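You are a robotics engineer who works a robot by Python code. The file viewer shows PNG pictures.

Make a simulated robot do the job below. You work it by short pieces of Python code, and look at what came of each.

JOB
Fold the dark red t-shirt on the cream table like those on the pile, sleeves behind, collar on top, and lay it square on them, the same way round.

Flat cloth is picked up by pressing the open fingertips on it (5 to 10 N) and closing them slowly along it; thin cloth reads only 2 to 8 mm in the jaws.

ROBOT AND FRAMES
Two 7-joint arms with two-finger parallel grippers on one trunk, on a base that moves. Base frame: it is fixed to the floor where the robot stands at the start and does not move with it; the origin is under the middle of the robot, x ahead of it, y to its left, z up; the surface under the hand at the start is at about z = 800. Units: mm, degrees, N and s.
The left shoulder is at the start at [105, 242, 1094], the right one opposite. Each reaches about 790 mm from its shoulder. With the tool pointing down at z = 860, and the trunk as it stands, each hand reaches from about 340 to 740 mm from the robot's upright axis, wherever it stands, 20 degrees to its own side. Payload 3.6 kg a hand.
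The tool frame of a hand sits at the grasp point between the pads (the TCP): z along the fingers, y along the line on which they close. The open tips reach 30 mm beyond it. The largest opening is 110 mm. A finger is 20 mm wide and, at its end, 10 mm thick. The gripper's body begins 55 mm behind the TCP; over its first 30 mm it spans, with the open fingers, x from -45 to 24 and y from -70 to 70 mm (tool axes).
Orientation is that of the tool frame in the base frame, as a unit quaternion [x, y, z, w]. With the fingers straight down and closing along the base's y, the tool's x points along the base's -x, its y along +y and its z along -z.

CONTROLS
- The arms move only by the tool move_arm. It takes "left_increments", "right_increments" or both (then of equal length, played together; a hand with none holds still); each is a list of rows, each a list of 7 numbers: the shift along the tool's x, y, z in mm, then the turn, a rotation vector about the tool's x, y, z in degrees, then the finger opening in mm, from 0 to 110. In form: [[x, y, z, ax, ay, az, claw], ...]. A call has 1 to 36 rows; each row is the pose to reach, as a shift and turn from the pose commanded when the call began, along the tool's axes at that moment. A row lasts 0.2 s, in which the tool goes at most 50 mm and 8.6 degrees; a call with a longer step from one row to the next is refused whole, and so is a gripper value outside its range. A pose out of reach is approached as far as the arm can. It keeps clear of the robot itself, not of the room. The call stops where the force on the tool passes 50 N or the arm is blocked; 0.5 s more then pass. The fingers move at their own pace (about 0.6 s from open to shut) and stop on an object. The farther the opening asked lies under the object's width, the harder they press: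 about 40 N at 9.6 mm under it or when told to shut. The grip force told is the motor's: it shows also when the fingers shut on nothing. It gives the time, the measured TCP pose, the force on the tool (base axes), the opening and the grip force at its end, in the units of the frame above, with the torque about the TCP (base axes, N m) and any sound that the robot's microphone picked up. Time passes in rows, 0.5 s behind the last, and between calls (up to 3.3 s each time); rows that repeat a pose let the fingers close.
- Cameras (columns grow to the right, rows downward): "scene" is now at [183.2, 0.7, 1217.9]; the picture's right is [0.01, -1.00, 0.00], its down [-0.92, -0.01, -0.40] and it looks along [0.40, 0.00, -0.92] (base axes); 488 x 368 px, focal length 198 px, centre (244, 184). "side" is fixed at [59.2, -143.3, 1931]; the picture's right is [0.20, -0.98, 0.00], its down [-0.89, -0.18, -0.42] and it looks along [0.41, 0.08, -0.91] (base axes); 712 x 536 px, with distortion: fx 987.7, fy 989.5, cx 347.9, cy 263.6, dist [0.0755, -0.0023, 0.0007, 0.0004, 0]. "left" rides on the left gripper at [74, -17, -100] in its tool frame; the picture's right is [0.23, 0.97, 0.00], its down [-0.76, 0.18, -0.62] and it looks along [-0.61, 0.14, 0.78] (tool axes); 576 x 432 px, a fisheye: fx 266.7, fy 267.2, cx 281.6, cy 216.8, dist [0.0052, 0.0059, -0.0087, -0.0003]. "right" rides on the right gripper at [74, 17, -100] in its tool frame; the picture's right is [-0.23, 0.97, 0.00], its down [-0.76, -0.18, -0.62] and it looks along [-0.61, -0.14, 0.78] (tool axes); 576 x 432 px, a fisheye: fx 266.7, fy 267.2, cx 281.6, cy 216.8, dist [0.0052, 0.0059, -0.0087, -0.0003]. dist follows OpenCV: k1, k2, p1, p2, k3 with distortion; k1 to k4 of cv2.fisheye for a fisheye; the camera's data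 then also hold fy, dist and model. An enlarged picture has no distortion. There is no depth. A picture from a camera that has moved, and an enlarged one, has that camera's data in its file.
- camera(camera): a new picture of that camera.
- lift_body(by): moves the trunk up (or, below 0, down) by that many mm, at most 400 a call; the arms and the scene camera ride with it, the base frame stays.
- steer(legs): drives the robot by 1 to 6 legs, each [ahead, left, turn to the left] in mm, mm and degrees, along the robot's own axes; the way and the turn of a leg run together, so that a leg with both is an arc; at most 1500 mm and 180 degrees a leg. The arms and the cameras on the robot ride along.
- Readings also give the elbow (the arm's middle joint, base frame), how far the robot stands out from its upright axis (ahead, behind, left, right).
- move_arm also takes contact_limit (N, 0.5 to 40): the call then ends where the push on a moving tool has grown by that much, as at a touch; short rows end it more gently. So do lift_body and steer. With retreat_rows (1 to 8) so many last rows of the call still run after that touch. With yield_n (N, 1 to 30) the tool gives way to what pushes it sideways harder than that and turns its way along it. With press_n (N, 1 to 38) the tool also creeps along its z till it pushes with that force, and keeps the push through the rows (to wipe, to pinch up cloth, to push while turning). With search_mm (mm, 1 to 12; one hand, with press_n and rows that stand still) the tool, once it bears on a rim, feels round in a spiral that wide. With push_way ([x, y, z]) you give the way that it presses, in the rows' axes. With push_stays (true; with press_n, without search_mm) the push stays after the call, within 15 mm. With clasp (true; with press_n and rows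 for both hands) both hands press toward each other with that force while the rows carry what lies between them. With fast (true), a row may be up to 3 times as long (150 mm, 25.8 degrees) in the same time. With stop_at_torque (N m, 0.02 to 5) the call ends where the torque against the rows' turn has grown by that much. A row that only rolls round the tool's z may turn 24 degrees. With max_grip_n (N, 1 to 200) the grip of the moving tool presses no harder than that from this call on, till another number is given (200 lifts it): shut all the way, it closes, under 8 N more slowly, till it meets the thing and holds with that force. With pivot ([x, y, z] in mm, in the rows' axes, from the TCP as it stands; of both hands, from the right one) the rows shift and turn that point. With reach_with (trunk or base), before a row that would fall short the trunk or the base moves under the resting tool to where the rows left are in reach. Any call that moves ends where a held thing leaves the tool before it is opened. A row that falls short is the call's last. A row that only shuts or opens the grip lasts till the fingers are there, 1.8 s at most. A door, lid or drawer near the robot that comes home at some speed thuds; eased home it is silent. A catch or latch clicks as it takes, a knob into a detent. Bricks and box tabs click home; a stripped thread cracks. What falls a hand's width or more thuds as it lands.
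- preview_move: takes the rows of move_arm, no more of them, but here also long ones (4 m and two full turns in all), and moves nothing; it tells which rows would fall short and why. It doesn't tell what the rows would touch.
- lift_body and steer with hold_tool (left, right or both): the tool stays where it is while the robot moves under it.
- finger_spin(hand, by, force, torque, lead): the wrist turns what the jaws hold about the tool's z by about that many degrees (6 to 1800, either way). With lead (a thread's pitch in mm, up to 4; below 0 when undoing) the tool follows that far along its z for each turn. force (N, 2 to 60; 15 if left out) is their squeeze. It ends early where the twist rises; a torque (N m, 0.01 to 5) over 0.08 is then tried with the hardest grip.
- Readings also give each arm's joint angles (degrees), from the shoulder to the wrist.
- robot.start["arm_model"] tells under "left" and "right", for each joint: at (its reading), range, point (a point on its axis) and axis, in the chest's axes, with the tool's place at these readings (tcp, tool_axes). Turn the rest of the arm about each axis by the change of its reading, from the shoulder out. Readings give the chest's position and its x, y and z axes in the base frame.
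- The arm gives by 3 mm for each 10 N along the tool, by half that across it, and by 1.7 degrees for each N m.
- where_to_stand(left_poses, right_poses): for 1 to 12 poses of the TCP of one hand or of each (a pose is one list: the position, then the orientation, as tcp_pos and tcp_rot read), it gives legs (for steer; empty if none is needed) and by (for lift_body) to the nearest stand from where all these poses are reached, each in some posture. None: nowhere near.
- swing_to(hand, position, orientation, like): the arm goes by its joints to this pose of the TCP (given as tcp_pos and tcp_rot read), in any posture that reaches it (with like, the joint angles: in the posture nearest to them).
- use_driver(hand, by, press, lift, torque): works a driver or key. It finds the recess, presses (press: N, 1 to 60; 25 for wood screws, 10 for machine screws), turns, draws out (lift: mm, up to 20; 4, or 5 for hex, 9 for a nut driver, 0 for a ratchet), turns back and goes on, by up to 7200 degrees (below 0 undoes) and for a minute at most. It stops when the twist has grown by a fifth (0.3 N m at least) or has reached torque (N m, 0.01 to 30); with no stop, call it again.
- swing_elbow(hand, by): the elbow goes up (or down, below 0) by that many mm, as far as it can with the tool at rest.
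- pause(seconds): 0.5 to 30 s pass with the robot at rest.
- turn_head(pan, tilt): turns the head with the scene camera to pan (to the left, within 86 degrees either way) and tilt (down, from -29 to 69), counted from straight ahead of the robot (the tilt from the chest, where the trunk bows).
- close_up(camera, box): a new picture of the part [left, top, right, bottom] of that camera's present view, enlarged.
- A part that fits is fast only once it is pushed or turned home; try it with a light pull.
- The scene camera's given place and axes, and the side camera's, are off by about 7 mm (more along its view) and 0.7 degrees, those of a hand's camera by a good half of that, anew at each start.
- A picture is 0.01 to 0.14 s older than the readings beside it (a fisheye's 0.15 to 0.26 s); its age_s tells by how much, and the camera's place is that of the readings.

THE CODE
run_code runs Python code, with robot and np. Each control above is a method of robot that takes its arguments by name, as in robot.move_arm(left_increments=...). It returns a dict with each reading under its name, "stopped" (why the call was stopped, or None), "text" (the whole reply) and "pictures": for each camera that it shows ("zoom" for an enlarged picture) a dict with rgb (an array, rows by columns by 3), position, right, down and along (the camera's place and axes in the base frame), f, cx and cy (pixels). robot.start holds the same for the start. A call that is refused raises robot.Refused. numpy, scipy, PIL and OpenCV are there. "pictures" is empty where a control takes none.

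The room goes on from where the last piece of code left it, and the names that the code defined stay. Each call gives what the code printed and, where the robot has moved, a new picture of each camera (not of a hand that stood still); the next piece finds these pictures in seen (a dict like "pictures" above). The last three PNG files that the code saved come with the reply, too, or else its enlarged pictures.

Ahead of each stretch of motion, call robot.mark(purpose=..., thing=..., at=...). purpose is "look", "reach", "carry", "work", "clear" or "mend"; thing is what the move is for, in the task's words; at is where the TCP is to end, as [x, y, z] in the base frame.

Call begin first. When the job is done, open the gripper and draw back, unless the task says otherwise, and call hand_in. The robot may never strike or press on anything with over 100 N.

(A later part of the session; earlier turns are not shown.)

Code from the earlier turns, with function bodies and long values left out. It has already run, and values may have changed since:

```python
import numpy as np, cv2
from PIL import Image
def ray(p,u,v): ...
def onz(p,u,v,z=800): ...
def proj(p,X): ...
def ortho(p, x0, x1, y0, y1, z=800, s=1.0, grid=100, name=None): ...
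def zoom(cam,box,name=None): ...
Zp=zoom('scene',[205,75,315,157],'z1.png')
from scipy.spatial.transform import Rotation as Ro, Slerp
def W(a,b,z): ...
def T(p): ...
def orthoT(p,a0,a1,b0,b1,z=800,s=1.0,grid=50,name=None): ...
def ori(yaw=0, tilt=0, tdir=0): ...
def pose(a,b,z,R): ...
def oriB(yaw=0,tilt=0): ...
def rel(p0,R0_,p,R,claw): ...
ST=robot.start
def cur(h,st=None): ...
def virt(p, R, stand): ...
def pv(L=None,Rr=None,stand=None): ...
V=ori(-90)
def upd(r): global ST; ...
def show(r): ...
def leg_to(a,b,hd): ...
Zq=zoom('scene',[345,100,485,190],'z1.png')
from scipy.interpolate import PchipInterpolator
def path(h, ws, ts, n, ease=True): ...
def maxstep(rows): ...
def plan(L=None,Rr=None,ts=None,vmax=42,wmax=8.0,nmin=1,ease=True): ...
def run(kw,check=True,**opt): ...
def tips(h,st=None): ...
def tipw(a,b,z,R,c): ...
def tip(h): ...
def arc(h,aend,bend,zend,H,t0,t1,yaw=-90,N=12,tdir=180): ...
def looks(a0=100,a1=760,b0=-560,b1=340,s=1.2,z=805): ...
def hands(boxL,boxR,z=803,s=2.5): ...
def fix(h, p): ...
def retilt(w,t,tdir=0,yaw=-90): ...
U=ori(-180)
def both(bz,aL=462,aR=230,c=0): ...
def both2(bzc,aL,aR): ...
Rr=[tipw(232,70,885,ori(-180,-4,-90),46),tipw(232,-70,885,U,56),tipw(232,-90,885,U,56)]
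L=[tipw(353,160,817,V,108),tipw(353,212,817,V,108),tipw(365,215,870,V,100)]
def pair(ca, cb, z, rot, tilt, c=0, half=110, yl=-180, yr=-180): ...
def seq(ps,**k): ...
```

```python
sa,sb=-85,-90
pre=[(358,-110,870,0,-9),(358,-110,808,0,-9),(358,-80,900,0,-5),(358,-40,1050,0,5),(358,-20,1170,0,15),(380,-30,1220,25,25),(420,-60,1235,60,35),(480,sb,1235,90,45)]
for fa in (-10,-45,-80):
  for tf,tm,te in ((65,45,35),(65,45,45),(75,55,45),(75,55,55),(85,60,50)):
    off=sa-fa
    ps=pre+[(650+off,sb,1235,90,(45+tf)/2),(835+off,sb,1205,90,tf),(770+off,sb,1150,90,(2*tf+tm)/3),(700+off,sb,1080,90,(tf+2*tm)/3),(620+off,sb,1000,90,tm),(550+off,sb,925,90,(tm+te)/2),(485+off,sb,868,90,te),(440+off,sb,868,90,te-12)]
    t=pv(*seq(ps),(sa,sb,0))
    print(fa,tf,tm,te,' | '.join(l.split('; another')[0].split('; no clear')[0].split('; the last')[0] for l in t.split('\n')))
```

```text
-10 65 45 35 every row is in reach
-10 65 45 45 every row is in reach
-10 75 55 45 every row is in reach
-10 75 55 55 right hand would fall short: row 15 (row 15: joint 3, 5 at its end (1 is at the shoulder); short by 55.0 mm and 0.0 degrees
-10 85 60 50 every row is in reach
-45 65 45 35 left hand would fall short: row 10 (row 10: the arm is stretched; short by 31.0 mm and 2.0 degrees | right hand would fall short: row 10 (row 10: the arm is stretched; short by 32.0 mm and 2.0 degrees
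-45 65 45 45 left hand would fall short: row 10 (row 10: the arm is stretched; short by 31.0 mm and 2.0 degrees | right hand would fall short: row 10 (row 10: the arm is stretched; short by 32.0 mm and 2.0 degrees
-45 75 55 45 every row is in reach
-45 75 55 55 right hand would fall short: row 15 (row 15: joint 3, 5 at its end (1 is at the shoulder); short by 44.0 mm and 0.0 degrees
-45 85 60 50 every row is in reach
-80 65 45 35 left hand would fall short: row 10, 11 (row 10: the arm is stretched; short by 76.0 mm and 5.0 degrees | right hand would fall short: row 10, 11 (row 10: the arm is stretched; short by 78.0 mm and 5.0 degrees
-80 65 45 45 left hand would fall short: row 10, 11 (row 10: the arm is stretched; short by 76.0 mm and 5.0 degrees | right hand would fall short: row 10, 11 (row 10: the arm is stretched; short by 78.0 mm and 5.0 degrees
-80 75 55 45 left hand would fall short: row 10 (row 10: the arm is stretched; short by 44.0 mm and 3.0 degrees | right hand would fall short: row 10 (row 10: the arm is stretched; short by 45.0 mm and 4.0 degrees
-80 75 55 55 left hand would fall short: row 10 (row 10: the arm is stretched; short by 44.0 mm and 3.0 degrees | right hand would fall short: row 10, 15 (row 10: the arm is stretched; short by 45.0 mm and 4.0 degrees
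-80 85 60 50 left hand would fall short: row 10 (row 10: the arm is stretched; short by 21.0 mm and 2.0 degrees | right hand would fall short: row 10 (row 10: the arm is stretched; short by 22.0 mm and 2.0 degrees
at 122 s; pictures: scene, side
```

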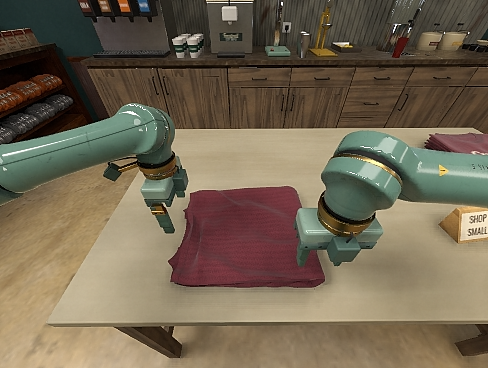

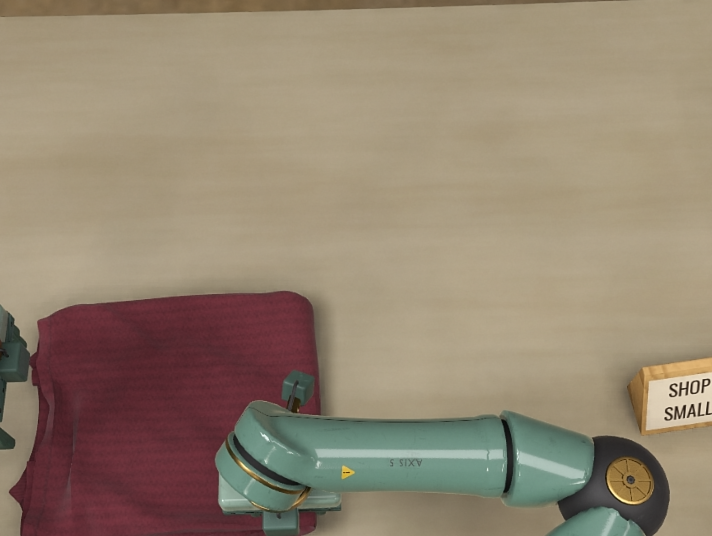

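```python
robot.mark(purpose='reach',thing='fold end of the folded t-shirt',at=list(W(468,-112,838)))
show(upd(robot.steer(legs=[leg_to(-85,-90,0)])))
Pc=robot.camera(camera='scene')['pictures']['scene'];PC5=Pc
orthoT(Pc,150,620,-300,340,z=815,s=1.5,name='o2.png')
Z5=zoom('scene',[368,110,488,215])
l,rr=pair(358,-110,858,0,-9,52)
r=run(plan([l],[rr]))
hands((370,590,-230,20),(130,350,-230,20),z=815);
```

```text
t 124.5 stopped None | robot T [-86.3 -89.3] hd 0.3 chest [   0.  -91. 1098.]
 left T [438.   78.7 899.5] z-axis [-0.  0. -1.] y-axis [ 1.    0.01 -0.  ] F [ 0.1 -0.2 -0.2] w 99.4 g 0.0 q [97, 38, -82, 101, 125, -117, 12]
 right T [ 308.4 -226.   916.6] z-axis [ 0.   -0.01 -1.  ] y-axis [ 0.01 -1.    0.01] F [ 0.2  0.2 -0.2] w 55.4 g 0.1 q [99, 40, -82, 130, -130, 119, 49]
t 127.9 stopped None | robot T [-86.3 -89.3] hd 0.3 chest [   0.  -91. 1098.]
 left T [ 467.4 -114.9  887.7] z-axis [-0.    0.16 -0.99] y-axis [-0.   -0.99 -0.16] F [-0.  -0.6  0.6] w 51.8 g 0.2 q [91, -4, -73, 65, 120, -139, -62]
 right T [ 247.5 -114.6  887.9] z-axis [ 0.    0.15 -0.99] y-axis [-0.   -0.99 -0.15] F [ 0.1  0.5 -0.1] w 52.6 g 0.1 q [89, 22, -81, 132, -138, 114, 71]
 >> ["left joints allow a turn about the tool's z of: [120.0, -270.0]", "right joints allow a turn about the tool's z of: [120.0, -260.0]"]
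at 128 s; pictures: scene, right, left, side, o2.png, h1.png
```

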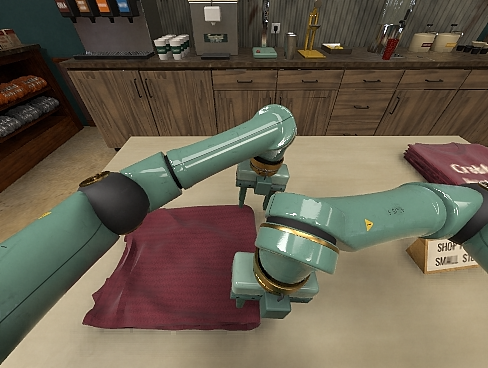

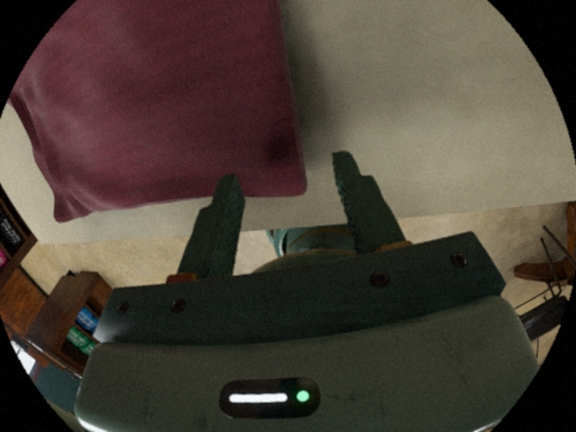

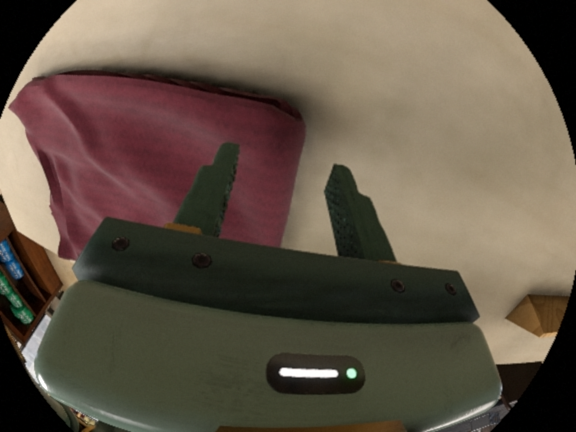

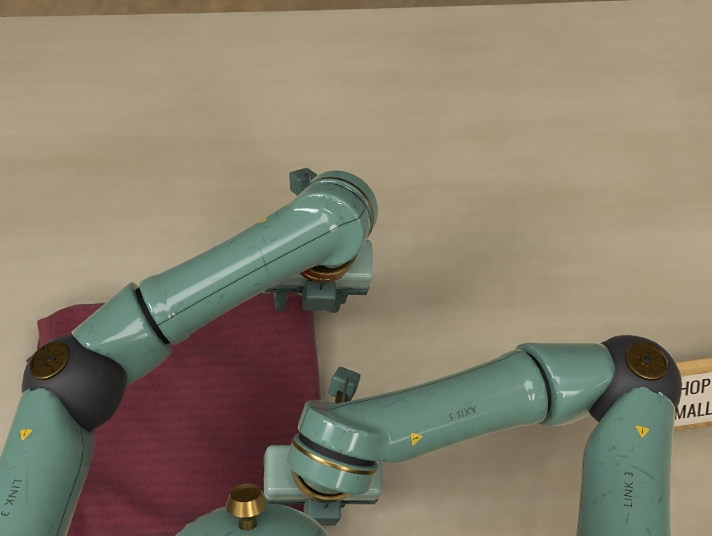

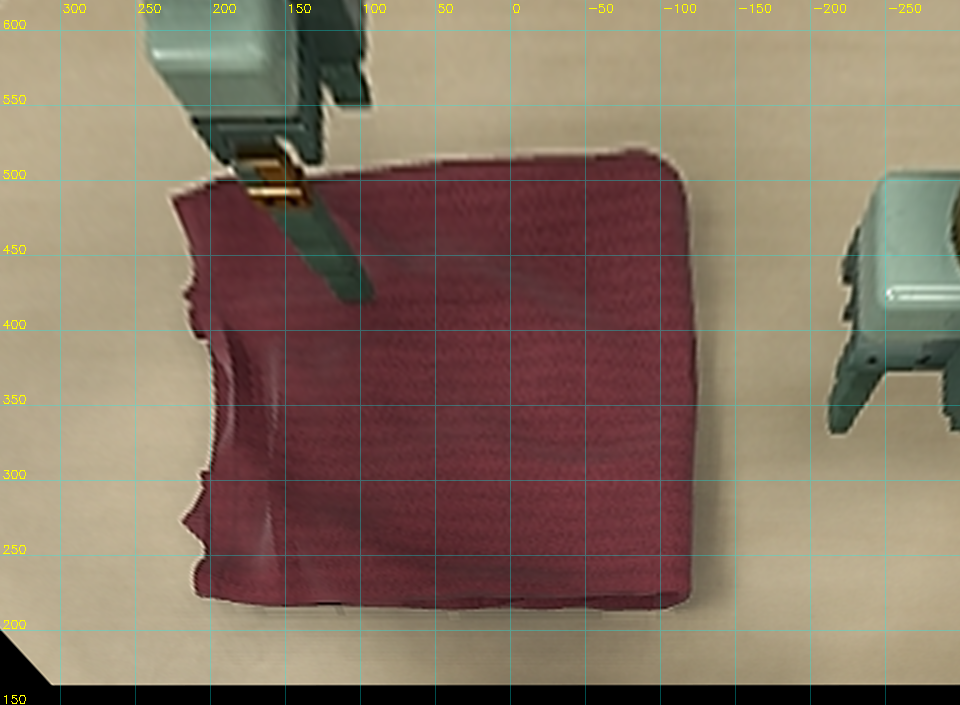

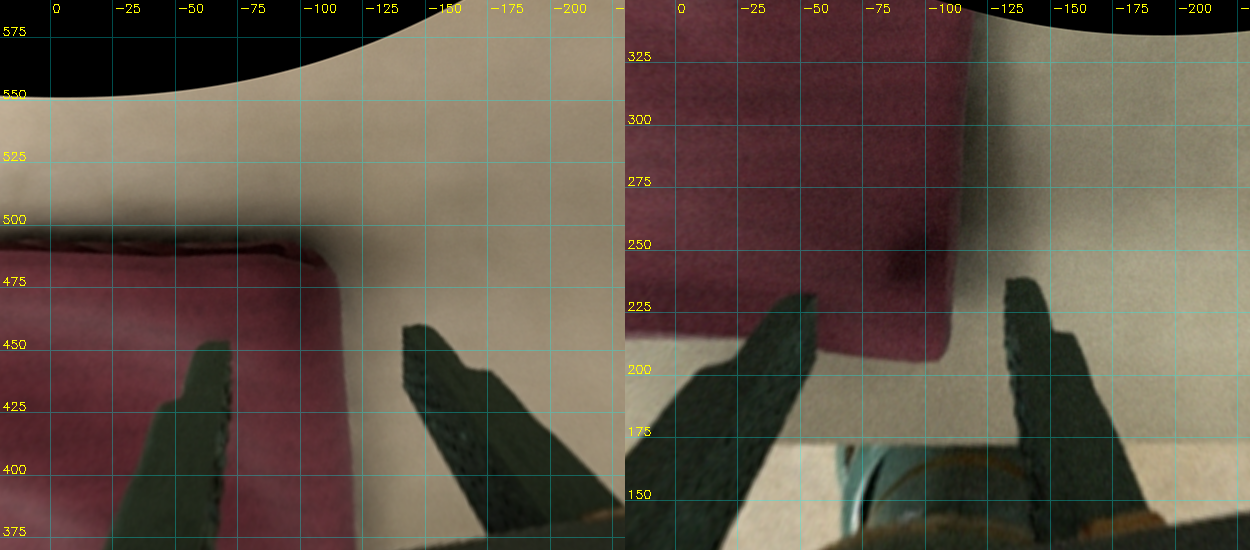

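```python
Rg=ori(-180,-9,-90)
r=run(plan([tipw(463,-108,815,Rg,52)],[tipw(243,-104,815,Rg,52)],vmax=12))
rows=[[0,0,0,0,0,0,52]]*6
r=run(dict(left_increments=rows,right_increments=rows),press_n=7)
print(tip('left'),tip('right'),r['left_ft_torque'],r['right_ft_torque'])
ims=[zoom(h,box)['rgb'] for h,box in (('left',[180,80,400,245]),('right',[180,90,400,255]))]
Image.fromarray(np.hstack(ims)).save('z1.png')
```

```text
t 129.2 stopped None | robot T [-86.3 -89.3] hd 0.3 chest [   0.  -91. 1098.]
 left T [ 463.9 -112.1  844.5] z-axis [-0.    0.16 -0.99] y-axis [ 0.   -0.99 -0.16] F [-0.3 -0.2  0.8] w 51.8 g 0.3 q [85, -3, -73, 66, 112, -135, -66]
 right T [ 242.6 -108.3  844.1] z-axis [-0.    0.16 -0.99] y-axis [ 0.01 -0.99 -0.16] F [-0.   0.3  0. ] w 52.6 g 0.0 q [84, 22, -86, 131, -144, 110, 72]
 >> ["left joints allow a turn about the tool's z of: [110.0, -280.0]", "right joints allow a turn about the tool's z of: [120.0, -280.0]"]
t 131.4 stopped None | robot T [-86.4 -89.4] hd 0.3 chest [  -0.  -91. 1098.]
 left T [ 463.1 -111.7  837.9] z-axis [-0.    0.16 -0.99] y-axis [ 0.   -0.99 -0.16] F [0.  0.  2.6] w 51.8 g 0.4 q [85, -3, -73, 66, 110, -134, -67]
 right T [ 243.  -107.4  835.1] z-axis [ 0.    0.16 -0.99] y-axis [ 0.01 -0.99 -0.16] F [ 1.3 -2.1  7.2] w 52.6 g 0.1 q [84, 21, -88, 130, -145, 109, 72]
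 >> ["left joints allow a turn about the tool's z of: [110.0, -280.0]", "right joints allow a turn about the tool's z of: [110.0, -280.0]"]
[ 463.04903719 -106.97236413  808.26960801] [ 243.07934803 -102.6644833   805.47852674] [0.09, 0.0, 0.0] [-0.21, -0.05, 0.05]
at 133 s; pictures: scene, right, left, side, z1.png
```

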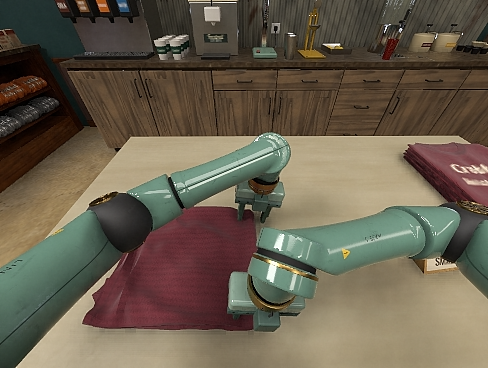

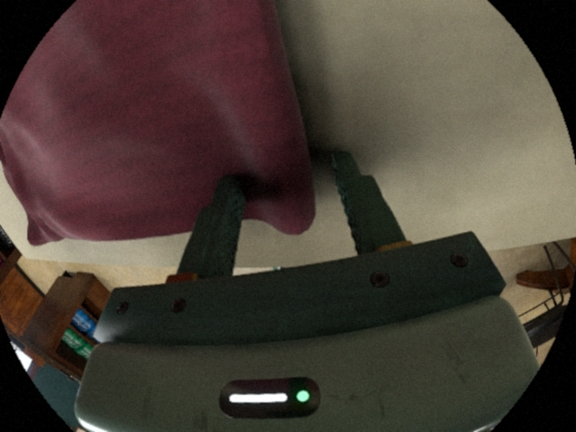

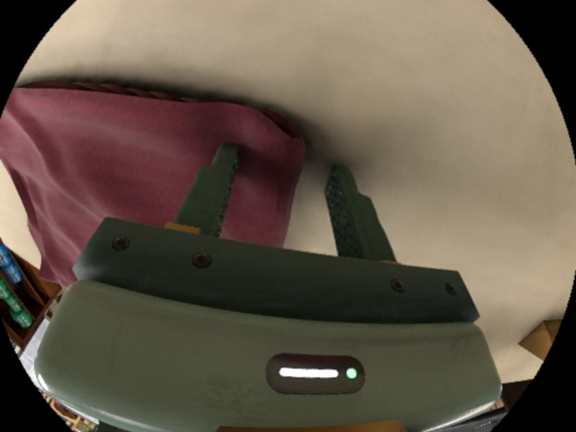

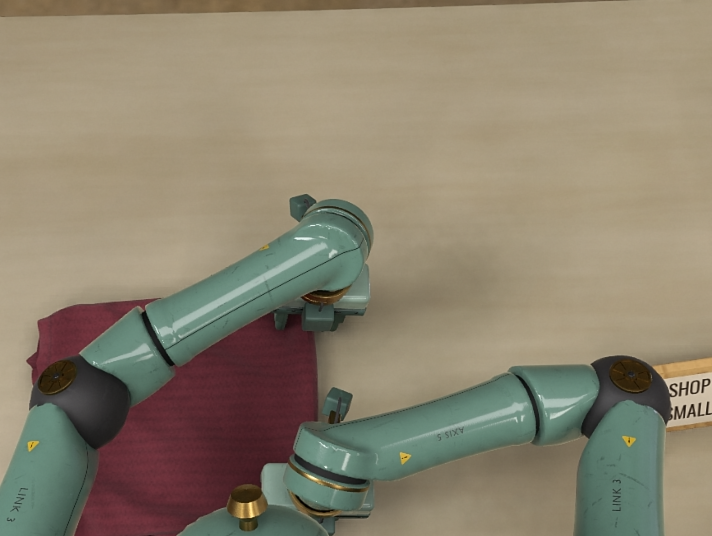

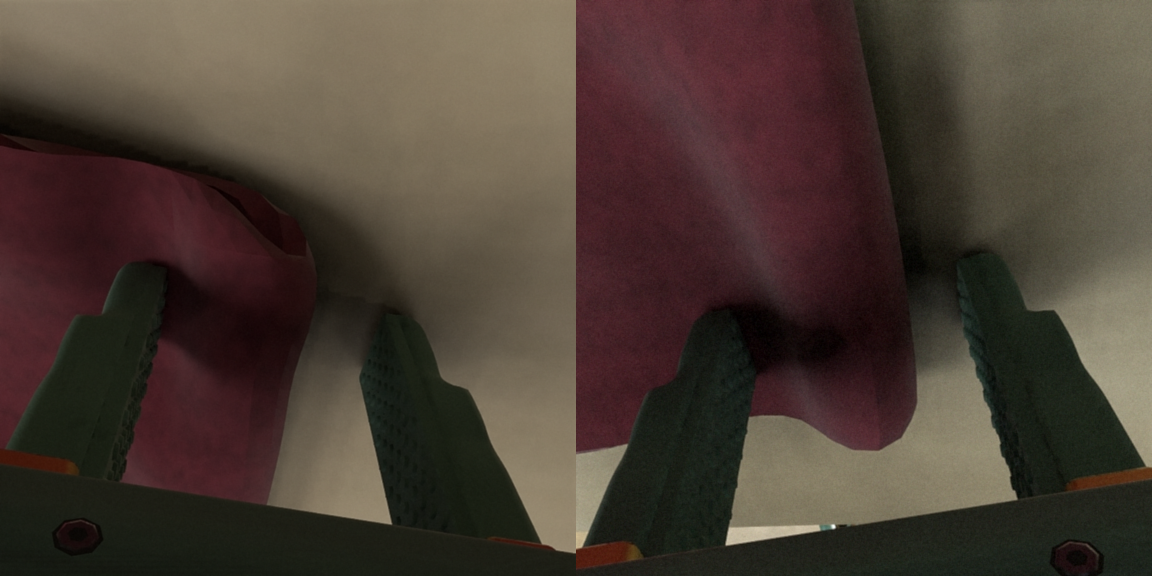

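```python
rows=[[0,0,0,0,0,0,c] for c in (52,52,52,47,42,37,32,27,22,17,11,0,0)]
r=run(dict(left_increments=rows,right_increments=rows),press_n=7)
print(tip('left'),tip('right'),r['left_ft_torque'],r['right_ft_torque'])
ims=[zoom(h,box)['rgb'] for h,box in (('left',[180,80,400,245]),('right',[180,90,400,255]))]
Image.fromarray(np.hstack(ims)).save('z1.png')
```

```text
t 136.2 stopped None | robot T [-86.3 -89.3] hd 0.3 chest [-1.000e+00 -9.100e+01  1.098e+03]
 left T [ 462.3 -111.4  839.6] z-axis [ 0.01  0.16 -0.99] y-axis [-0.   -0.99 -0.16] F [-2.   0.2  9.4] w 8.6 g 20.9 q [85, -3, -73, 66, 111, -134, -66]
 right T [ 243.  -106.3  836.5] z-axis [ 0.    0.16 -0.99] y-axis [ 0.   -0.99 -0.16] F [0.3 1.5 8.7] w 8.3 g 23.6 q [84, 21, -87, 131, -146, 109, 72]
 >> ["left joints allow a turn about the tool's z of: [110.0, -280.0]", "right joints allow a turn about the tool's z of: [110.0, -280.0]"]
[ 462.61094221 -106.61257287  809.98473032] [ 243.11924843 -101.35486416  806.90661706] [0.07, 0.02, -0.02] [0.06, 0.02, 0.0]
at 136 s; pictures: scene, right, left, side, z1.png
```

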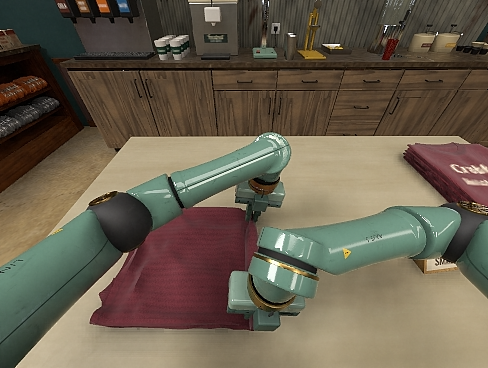

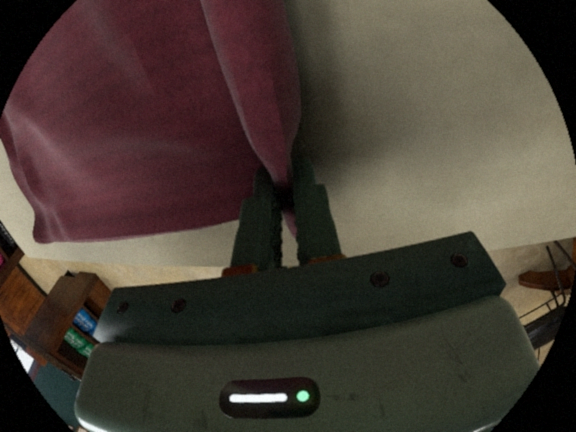

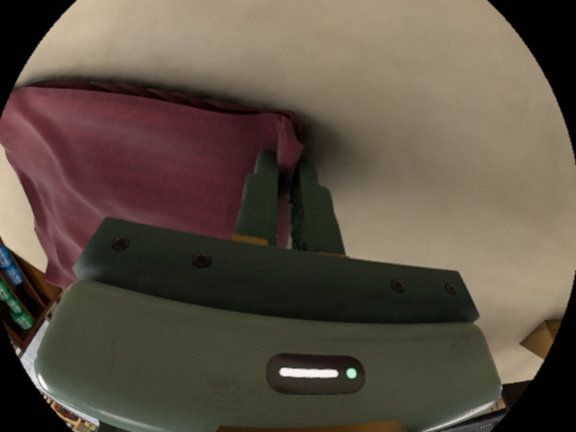

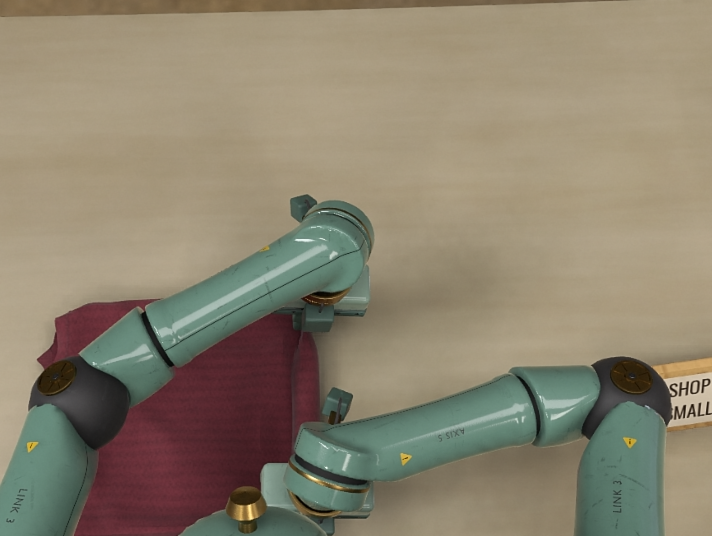

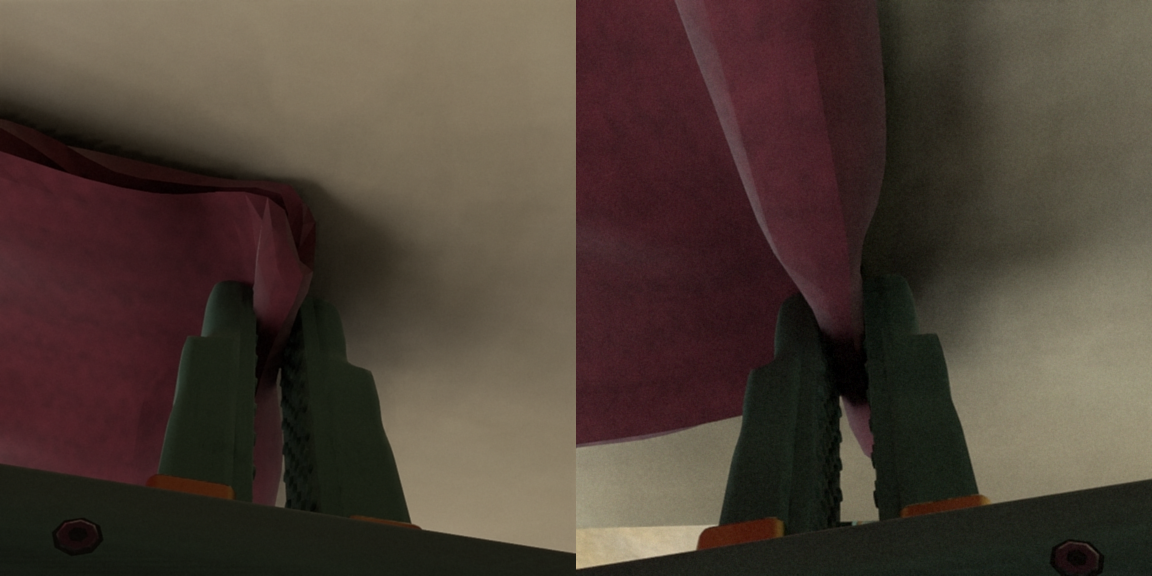

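```python
robot.mark(purpose='carry',thing='folded t-shirt to the pile',at=list(W(480,-875,885)))
ps=[(353,-95,850,0,-8),(353,-72,930,0,-4),(353,-40,1050,0,5),(355,-20,1160,0,14)]
L,Rr=seq(ps)
r=run(plan(L,Rr,ts=[0.15,0.37,0.7,1],vmax=28))
```

```text
t 140.2 stopped None | robot T [-86.3 -89.3] hd 0.3 chest [   0.  -91. 1097.]
 left T [ 467.7  -10.8 1184.9] z-axis [-0.   -0.24 -0.97] y-axis [ 0.   -0.97  0.24] F [-0.3 -1.  -1.3] w 7.9 g 18.7 q [124, 16, -68, 64, 164, -145, -64]
 right T [ 246.1  -12.  1185.7] z-axis [-0.01 -0.24 -0.97] y-axis [-0.   -0.97  0.24] F [ 0.7 -0.5 -1.1] w 8.3 g 22.1 q [148, -10, -83, 75, -107, 148, 31]
 >> ["left joints allow a turn about the tool's z of: [110.0, -240.0]", "right joints allow a turn about the tool's z of: [150.0, -200.0]"]
at 140 s; pictures: scene, right, left, side
```

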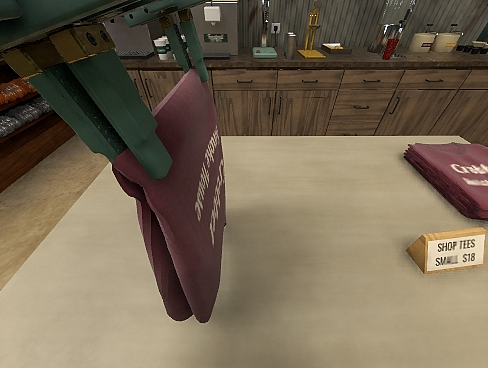

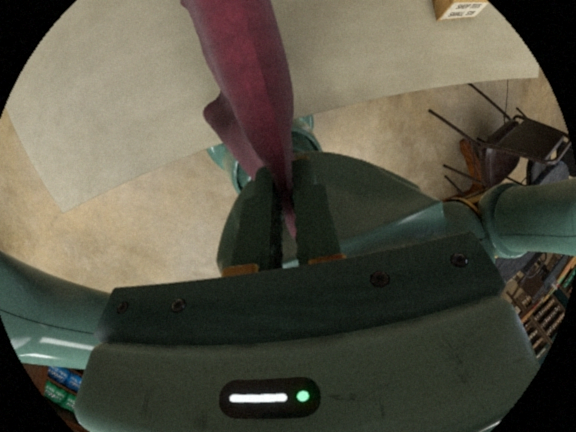

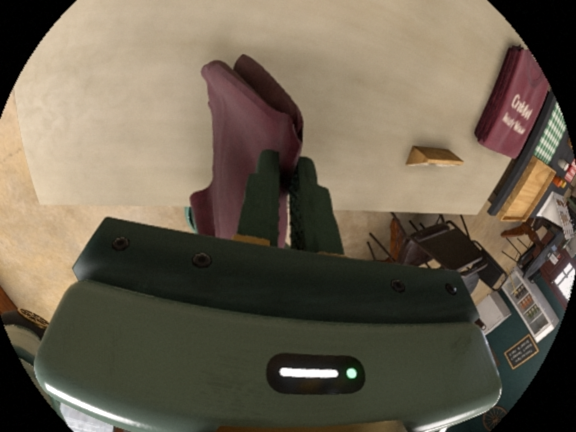

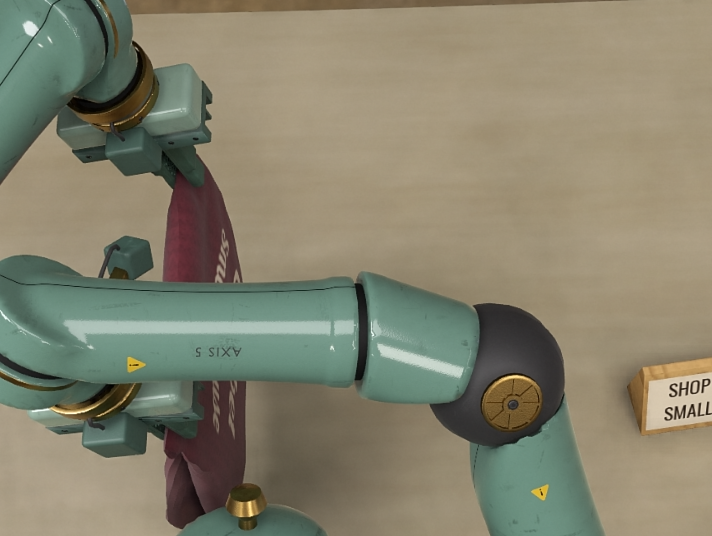

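```python
sa,sb=-86.3,-89.3
turn=[(385,-30,1210,25,22),(425,-60,1235,60,33),(480,sb,1240,90,45)]
for fa in (-25,-45):
  for tf,tm,te in ((75,55,45),(70,50,40)):
    off=sa-fa
    ps=turn+[(650+off,sb,1240,90,(45+tf)/2),(835+off,sb,1205,90,tf),(770+off,sb,1150,90,(2*tf+tm)/3),(700+off,sb,1080,90,(tf+2*tm)/3),(620+off,sb,1000,90,tm),(550+off,sb,925,90,(tm+te)/2),(485+off,sb,868,90,te),(440+off,sb,868,90,te-12)]
    t=pv(*seq(ps))
    print(fa,tf,tm,te,t)
kw=plan(*seq(turn),vmax=25,wmax=6);print(len(kw['left_increments']),robot.preview_move(**kw)['text'])
Z6=zoom('scene',[388,125,488,225],'z1.png')
```

```text
-25 75 55 45 every row is in reach
-25 70 50 40 every row is in reach
-45 75 55 45 every row is in reach
-45 70 50 40 left hand would fall short: row 5 (row 5: the arm is stretched; short by 12.0 mm and 1.0 degrees; another posture of the arm reaches the last pose; with reach_with the robot looks for a place from which the rows are in reach)
right hand would fall short: row 5 (row 5: the arm is stretched; short by 15.0 mm and 1.0 degrees; another posture of the arm reaches the last pose; with reach_with the robot looks for a place from which the rows are in reach)
24 every row is in reach
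at 142 s; pictures: scene, side, z1.png
```

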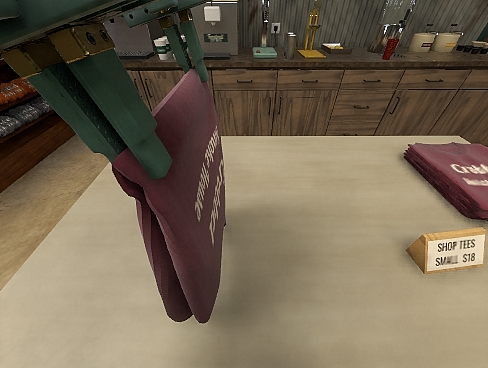

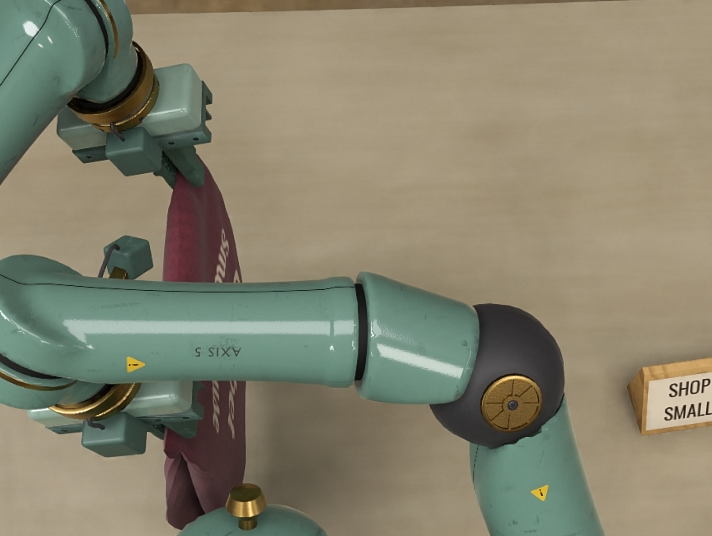

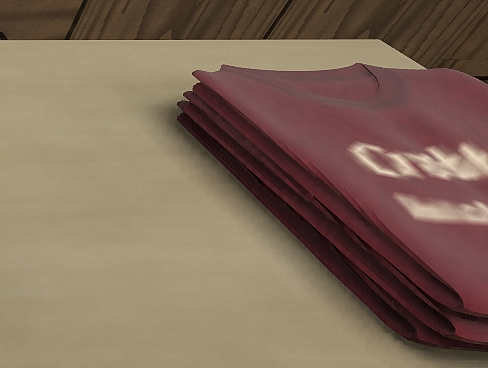

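```python
def pairplan(ps,ts,vmax=25,wmax=6,nmin=2,claw=None,half=110,ease=True):
    # ps includes the present parameters as first entry
    f=PchipInterpolator(np.array(ts,float),np.array(ps,float))
    for n in range(nmin,37):
        u=np.arange(1,n+1)/n
        if ease: u=0.5*u+0.5*(0.5-0.5*np.cos(np.pi*u))
        kw={'left_increments':[],'right_increments':[]}
        for x in u:
            q=f(min(x,1));w=pair(*q[:5],c=(q[5] if len(q)>5 else 0),half=half)
            for h,ww in zip(('left','right'),w):
                kw[h+'_increments'].append(rel(*cur(h),W(*ww[:3]),ww[3],float(np.clip(ww[4],0,110))))
        ms=np.array([maxstep(v) for v in kw.values()]).max(0)
        if ms[0]<=vmax and ms[1]<=wmax: return kw
    raise Exception(str(ms))
tl,tr=tip('left'),tip('right');c=(tl+tr)/2;print(tl,tr)
kw=pairplan([(*c,0,14),(385,-30,1212,25,22),(425,-60,1237,60,33),(480,sb,1243,90,45)],[0,0.3,0.66,1])
r=run(kw)
```

```text
[ 467.5900279   -18.02989246 1155.78616131] [ 245.77182894  -19.29324276 1156.59856404]
t 146.9 stopped None | robot T [-86.3 -89.3] hd 0.3 chest [   0.  -90. 1097.]
 left T [ 459.5   21.2 1263.5] z-axis [ 0.71 -0.   -0.71] y-axis [ 0.71 -0.    0.71] F [-0.3 -0.5 -1.2] w 7.6 g 16.9 q [144, 28, -83, 94, 125, -116, 14]
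 right T [ 459.7 -197.8 1265.5] z-axis [ 0.71  0.   -0.7 ] y-axis [0.7  0.   0.71] F [ 1.  -1.1  0. ] w 7.6 g 20.4 q [151, 28, -93, 94, -123, 107, -58]
 >> ["left joints allow a turn about the tool's z of: [210.0, -170.0]", "right joints allow a turn about the tool's z of: [250.0, -120.0]"]
at 147 s; pictures: scene, right, left, side
```

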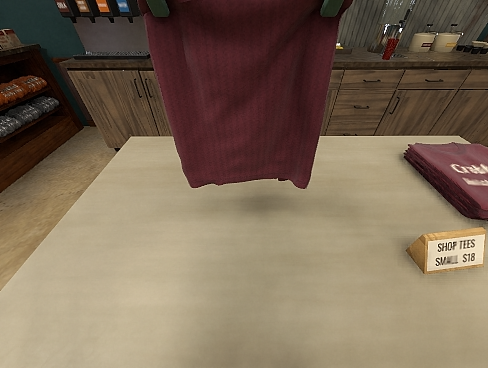

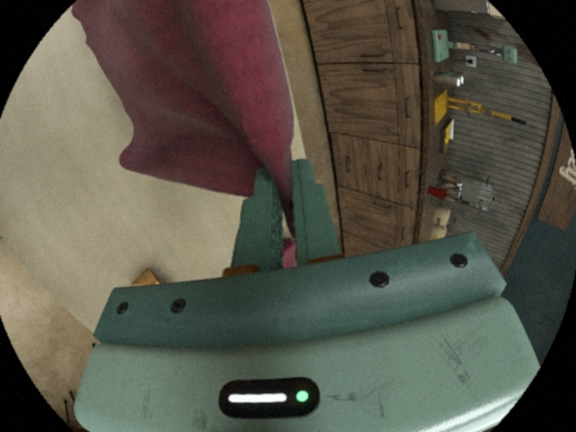

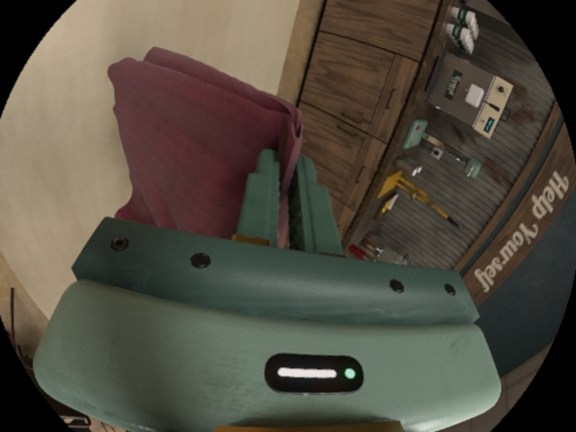

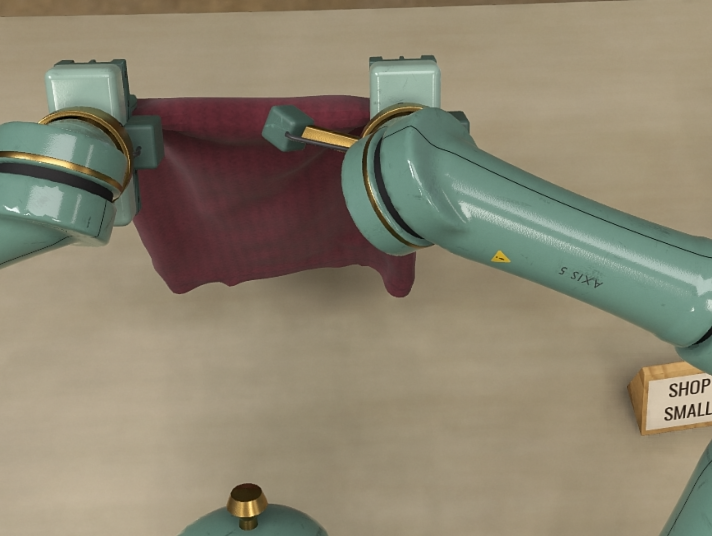

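```python
show(ST)
Pc=robot.camera(camera='scene')['pictures']['scene'];Ps=robot.camera(camera='side')['pictures']['side']
def tri(obs):
    A=np.zeros((3,3));b=np.zeros(3)
    for p,uv in obs:
        d=ray(p,*uv);M=np.eye(3)-np.outer(d,d);A+=M;b+=M@np.array(p['position'])
    X=np.linalg.solve(A,b)
    return T(X).round(1),[round(float(np.linalg.norm(np.cross(X-np.array(p['position']),ray(p,*uv)))),1) for p,uv in obs]
print(T(Pc['position']))
print('left corner',tri([(Pc,(195,187)),(Ps,(178,293))]))
print('right corner',tri([(Pc,(302,188)),(Ps,(398,296))]))
zoom('scene',[130,0,370,200],'z1.png');
```

```text
t 146.9 stopped None | robot T [-86.3 -89.3] hd 0.3 chest [   0.  -90. 1097.]
 left T [ 459.5   21.2 1263.5] z-axis [ 0.71 -0.   -0.71] y-axis [ 0.71 -0.    0.71] F [-0.3 -0.5 -1.2] w 7.6 g 16.9 q [144, 28, -83, 94, 125, -116, 14]
 right T [ 459.7 -197.8 1265.5] z-axis [ 0.71  0.   -0.7 ] y-axis [0.7  0.   0.71] F [ 1.  -1.1  0. ] w 7.6 g 20.4 q [151, 28, -93, 94, -123, 107, -58]
 >> ["left joints allow a turn about the tool's z of: [210.0, -170.0]", "right joints allow a turn about the tool's z of: [250.0, -120.0]"]
[ 124.92569957  -90.62929762 1249.9       ]
left corner (array([457.8,  22. , 940.7]), [0.2, 0.2])
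right corner (array([ 443.2, -217.7,  951.8]), [0.9, 0.9])
at 150 s; pictures: z1.png
```

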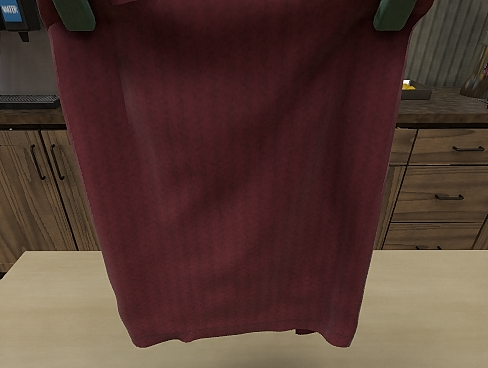

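```python
robot.mark(purpose='carry',thing='folded t-shirt to the pile',at=list(W(470,-765,885)))
show(upd(robot.steer(legs=[leg_to(-35,-874,0)])))
Z7=zoom('scene',[150,150,340,293],'z1.png')
a=orthoT(Z7,400,880,-1080,-660,z=845,s=1.5);b=orthoT(Z7,400,880,-1080,-660,z=803,s=1.5)
Image.fromarray(np.hstack([a,b])).save('o2.png')
print(tip('left'),tip('right'))
```

```text
t 154.3 stopped None | robot T [ -31.2 -866.1] hd 0.4 chest [  56. -863. 1098.]
 left T [ 513.3 -746.7 1263.8] z-axis [ 0.71  0.01 -0.71] y-axis [0.71 0.01 0.71] F [ 0.1 -0.6 -0.9] w 7.6 g 17.6 q [144, 28, -83, 94, 125, -116, 14]
 right T [ 516.2 -965.7 1265.6] z-axis [ 0.71  0.01 -0.7 ] y-axis [0.7  0.01 0.71] F [ 1.4 -1.2  0. ] w 7.6 g 20.4 q [151, 28, -93, 94, -122, 107, -58]
[ 534.49399421 -746.50676276 1242.53835946] [ 537.54183365 -965.39283462 1244.53047744]
at 155 s; pictures: scene, right, left, side, z1.png, o2.png
```

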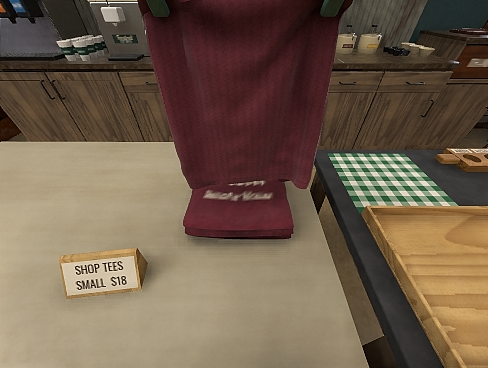

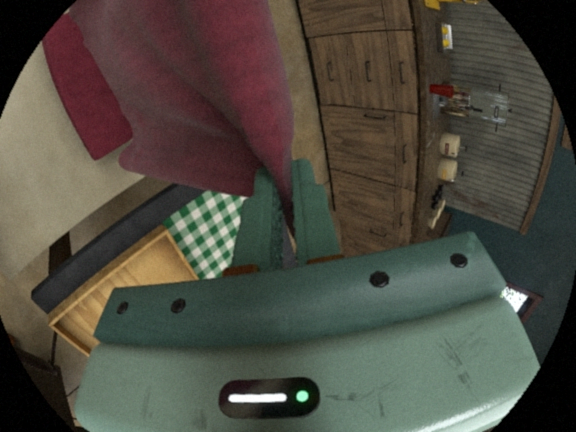

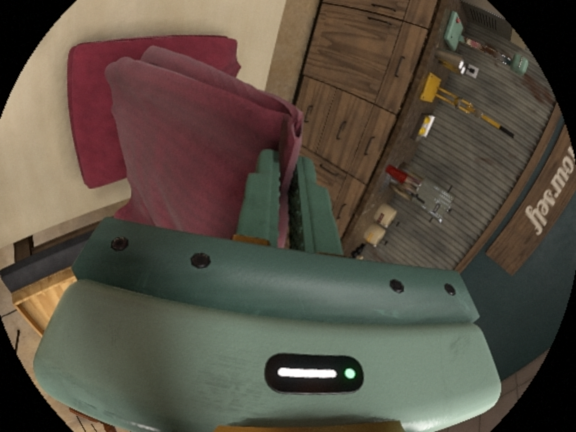

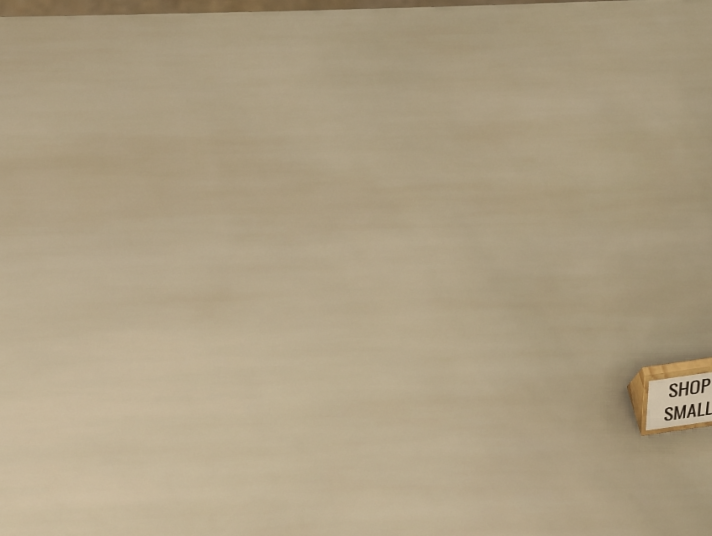

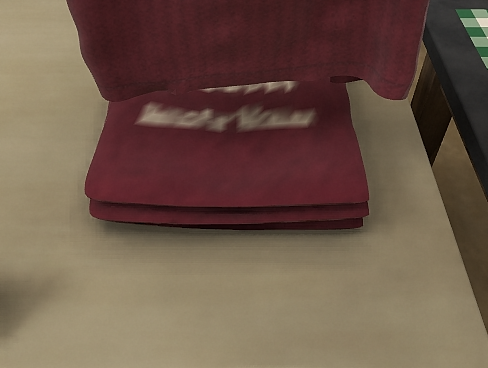

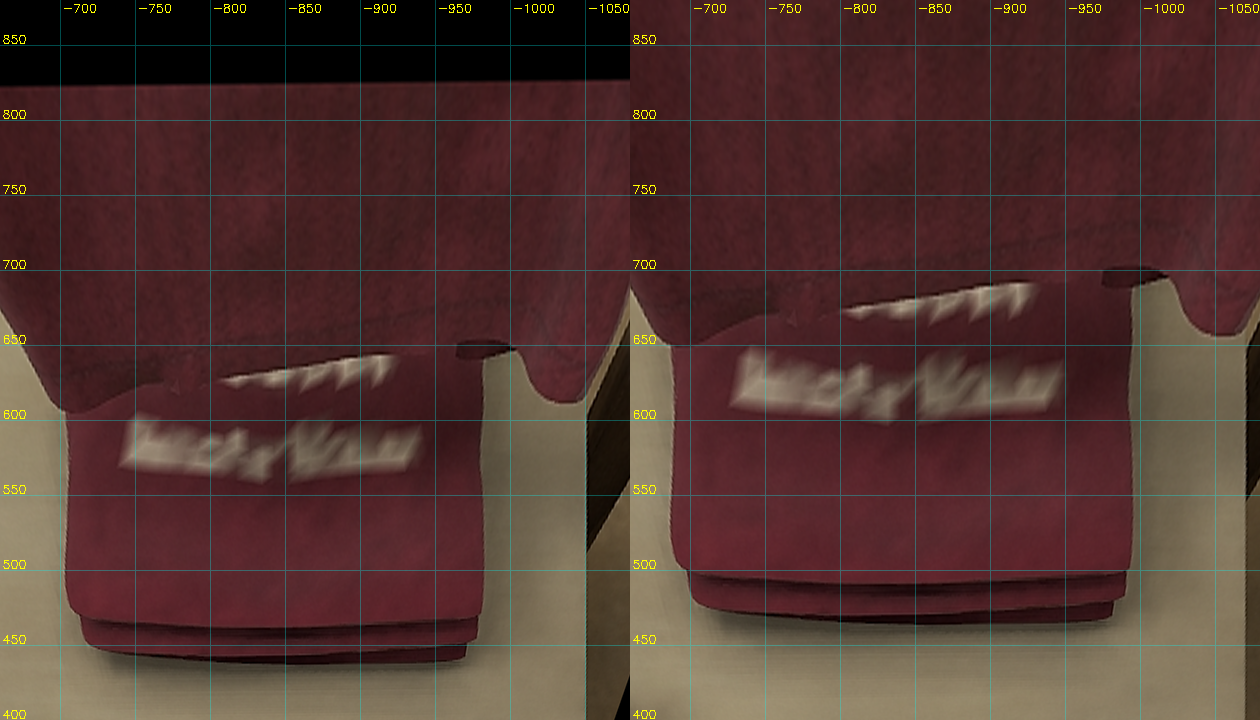

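```python
Pc=robot.camera(camera='scene')['pictures']['scene']
ims=[]
for h,box in (('left',[130,0,190,45]),('right',[300,0,360,45])):
    z=zoom('scene',box);im=z['rgb'].copy()
    for u,v in proj(z,tips(h)): cv2.circle(im,(int(u),int(v)),2,(255,255,0),-1)
    ims.append(im)
Image.fromarray(np.hstack(ims)).save('z1.png')
def fixr(h,p):
    R=cur(h)[1];cam=np.array([74,-17 if h=='left' else 17,-100.]);tp=np.array([0,0,30.])
    d=np.array({'left':[-6,-1,0],'right':[0,-4.5,0]}[h],float)
    u=(tp-cam-d)/np.linalg.norm(tp-cam-d);v=(tp-cam)/np.linalg.norm(tp-cam)
    Q=Ro.from_rotvec(R.apply(np.cross(u,v)));q=dict(p)
    for k in ('right','down','along'): q[k]=Q.apply(p[k])
    return q
pl=fixr('left',robot.camera(camera='left')['pictures']['left']);pr=fixr('right',robot.camera(camera='right')['pictures']['right'])
a=orthoT(pl,400,880,-1080,-660,z=848,s=1.3);b=orthoT(pr,400,880,-1080,-660,z=848,s=1.3)
Image.fromarray(np.hstack([a,b])).save('o1.png')
# top shirt: same text feature (left end of the second line) in three head pictures
for nm,Z,uv in (('Zp',Zp,(222,196)),('Zq',Zq,(155,176)),('Z6',Z6,(398,198)),('Z7',Z7,(139,116))):
    print(nm,[T(onz(Z,*uv,z=z)).round()[:2].tolist() for z in (840,850,860)])
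```

```text
Zp [[595.0, -785.0], [584.0, -768.0], [574.0, -752.0]]
Zq [[612.0, -784.0], [595.0, -770.0], [578.0, -755.0]]
Z6 [[605.0, -791.0], [593.0, -774.0], [582.0, -757.0]]
Z7 [[586.0, -741.0], [576.0, -744.0], [566.0, -747.0]]
at 155 s; pictures: z1.png, o1.png
```

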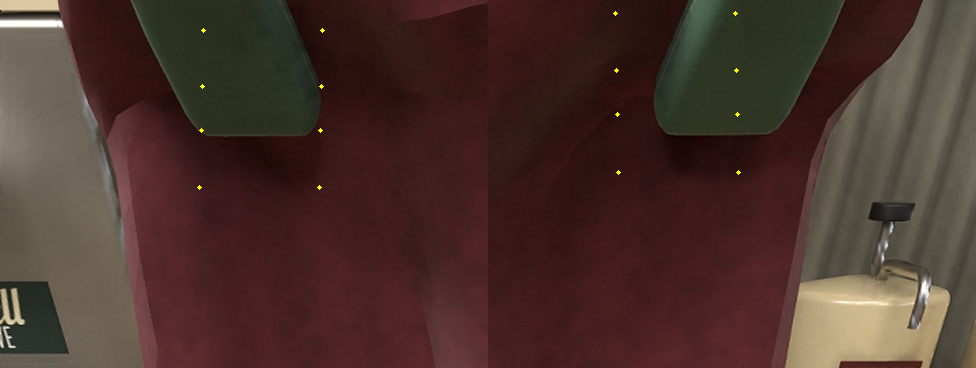

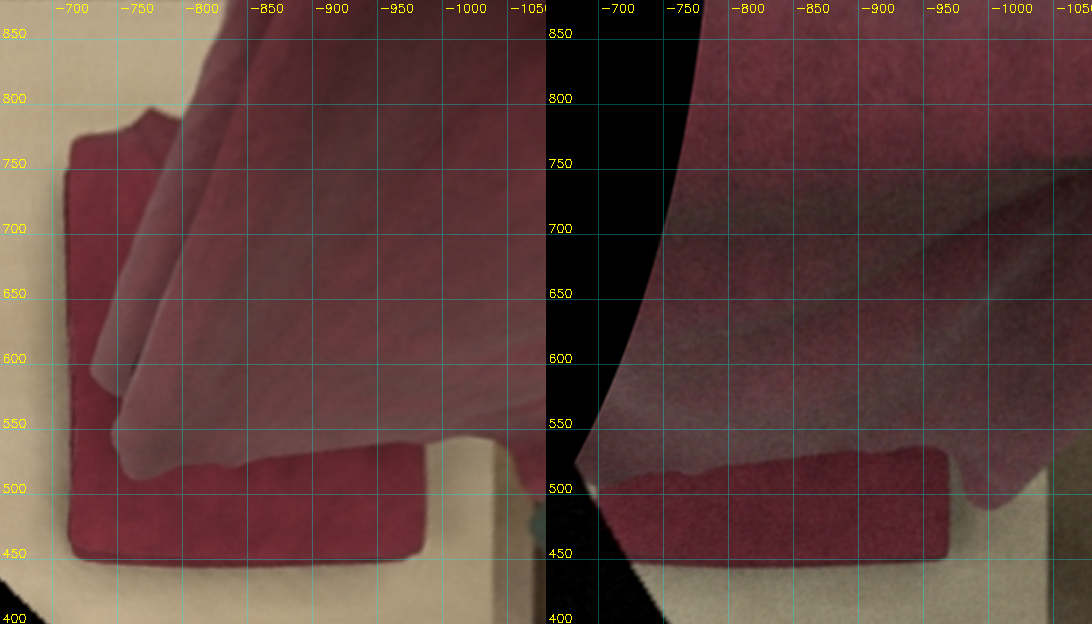

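```python
BC=-840
c=(tip('left')+tip('right'))/2
robot.mark(purpose='carry',thing='folded t-shirt onto the pile',at=list(W(457,BC+110,895)))
lay=[(825,BC,1148,90,75),(755,BC,1100,90,68),(680,BC,1035,90,60),(600,BC,962,90,53),(530,BC,902,90,48),(480,BC,877,90,44),(425,BC,885,90,30)]
print(pv(*seq([(700,-846,1228,90,62),(846,BC,1178,90,78)]+lay)))
kw=pairplan([(*c,90.4,45),(700,-846,1228,90,62),(846,BC,1178,90,78)],[0,0.5,1],vmax=22)
print(len(kw['left_increments']))
r=run(kw)
Z8=zoom('scene',[140,40,350,250],'z1.png')
```

```text
every row is in reach
19
t 160.4 stopped None | robot T [ -31.2 -866.1] hd 0.4 chest [  56. -863. 1098.]
 left T [ 817.2 -730.6 1184.7] z-axis [ 0.98  0.   -0.21] y-axis [0.21 0.   0.98] F [-0.4 -1.6 -0.8] w 7.6 g 16.4 q [114, 7, -82, 40, 50, -48, -25]
 right T [ 816.8 -950.1 1184.4] z-axis [ 0.98  0.   -0.21] y-axis [ 0.21 -0.    0.98] F [ 1.9 -2.2  0.4] w 7.6 g 19.9 q [119, 3, -96, 36, -148, 47, -42]
 >> ["left joints allow a turn about the tool's z of: [160.0, -250.0]", "right joints allow a turn about the tool's z of: [220.0, -140.0]"]
at 161 s; pictures: scene, right, left, side, z1.png
```

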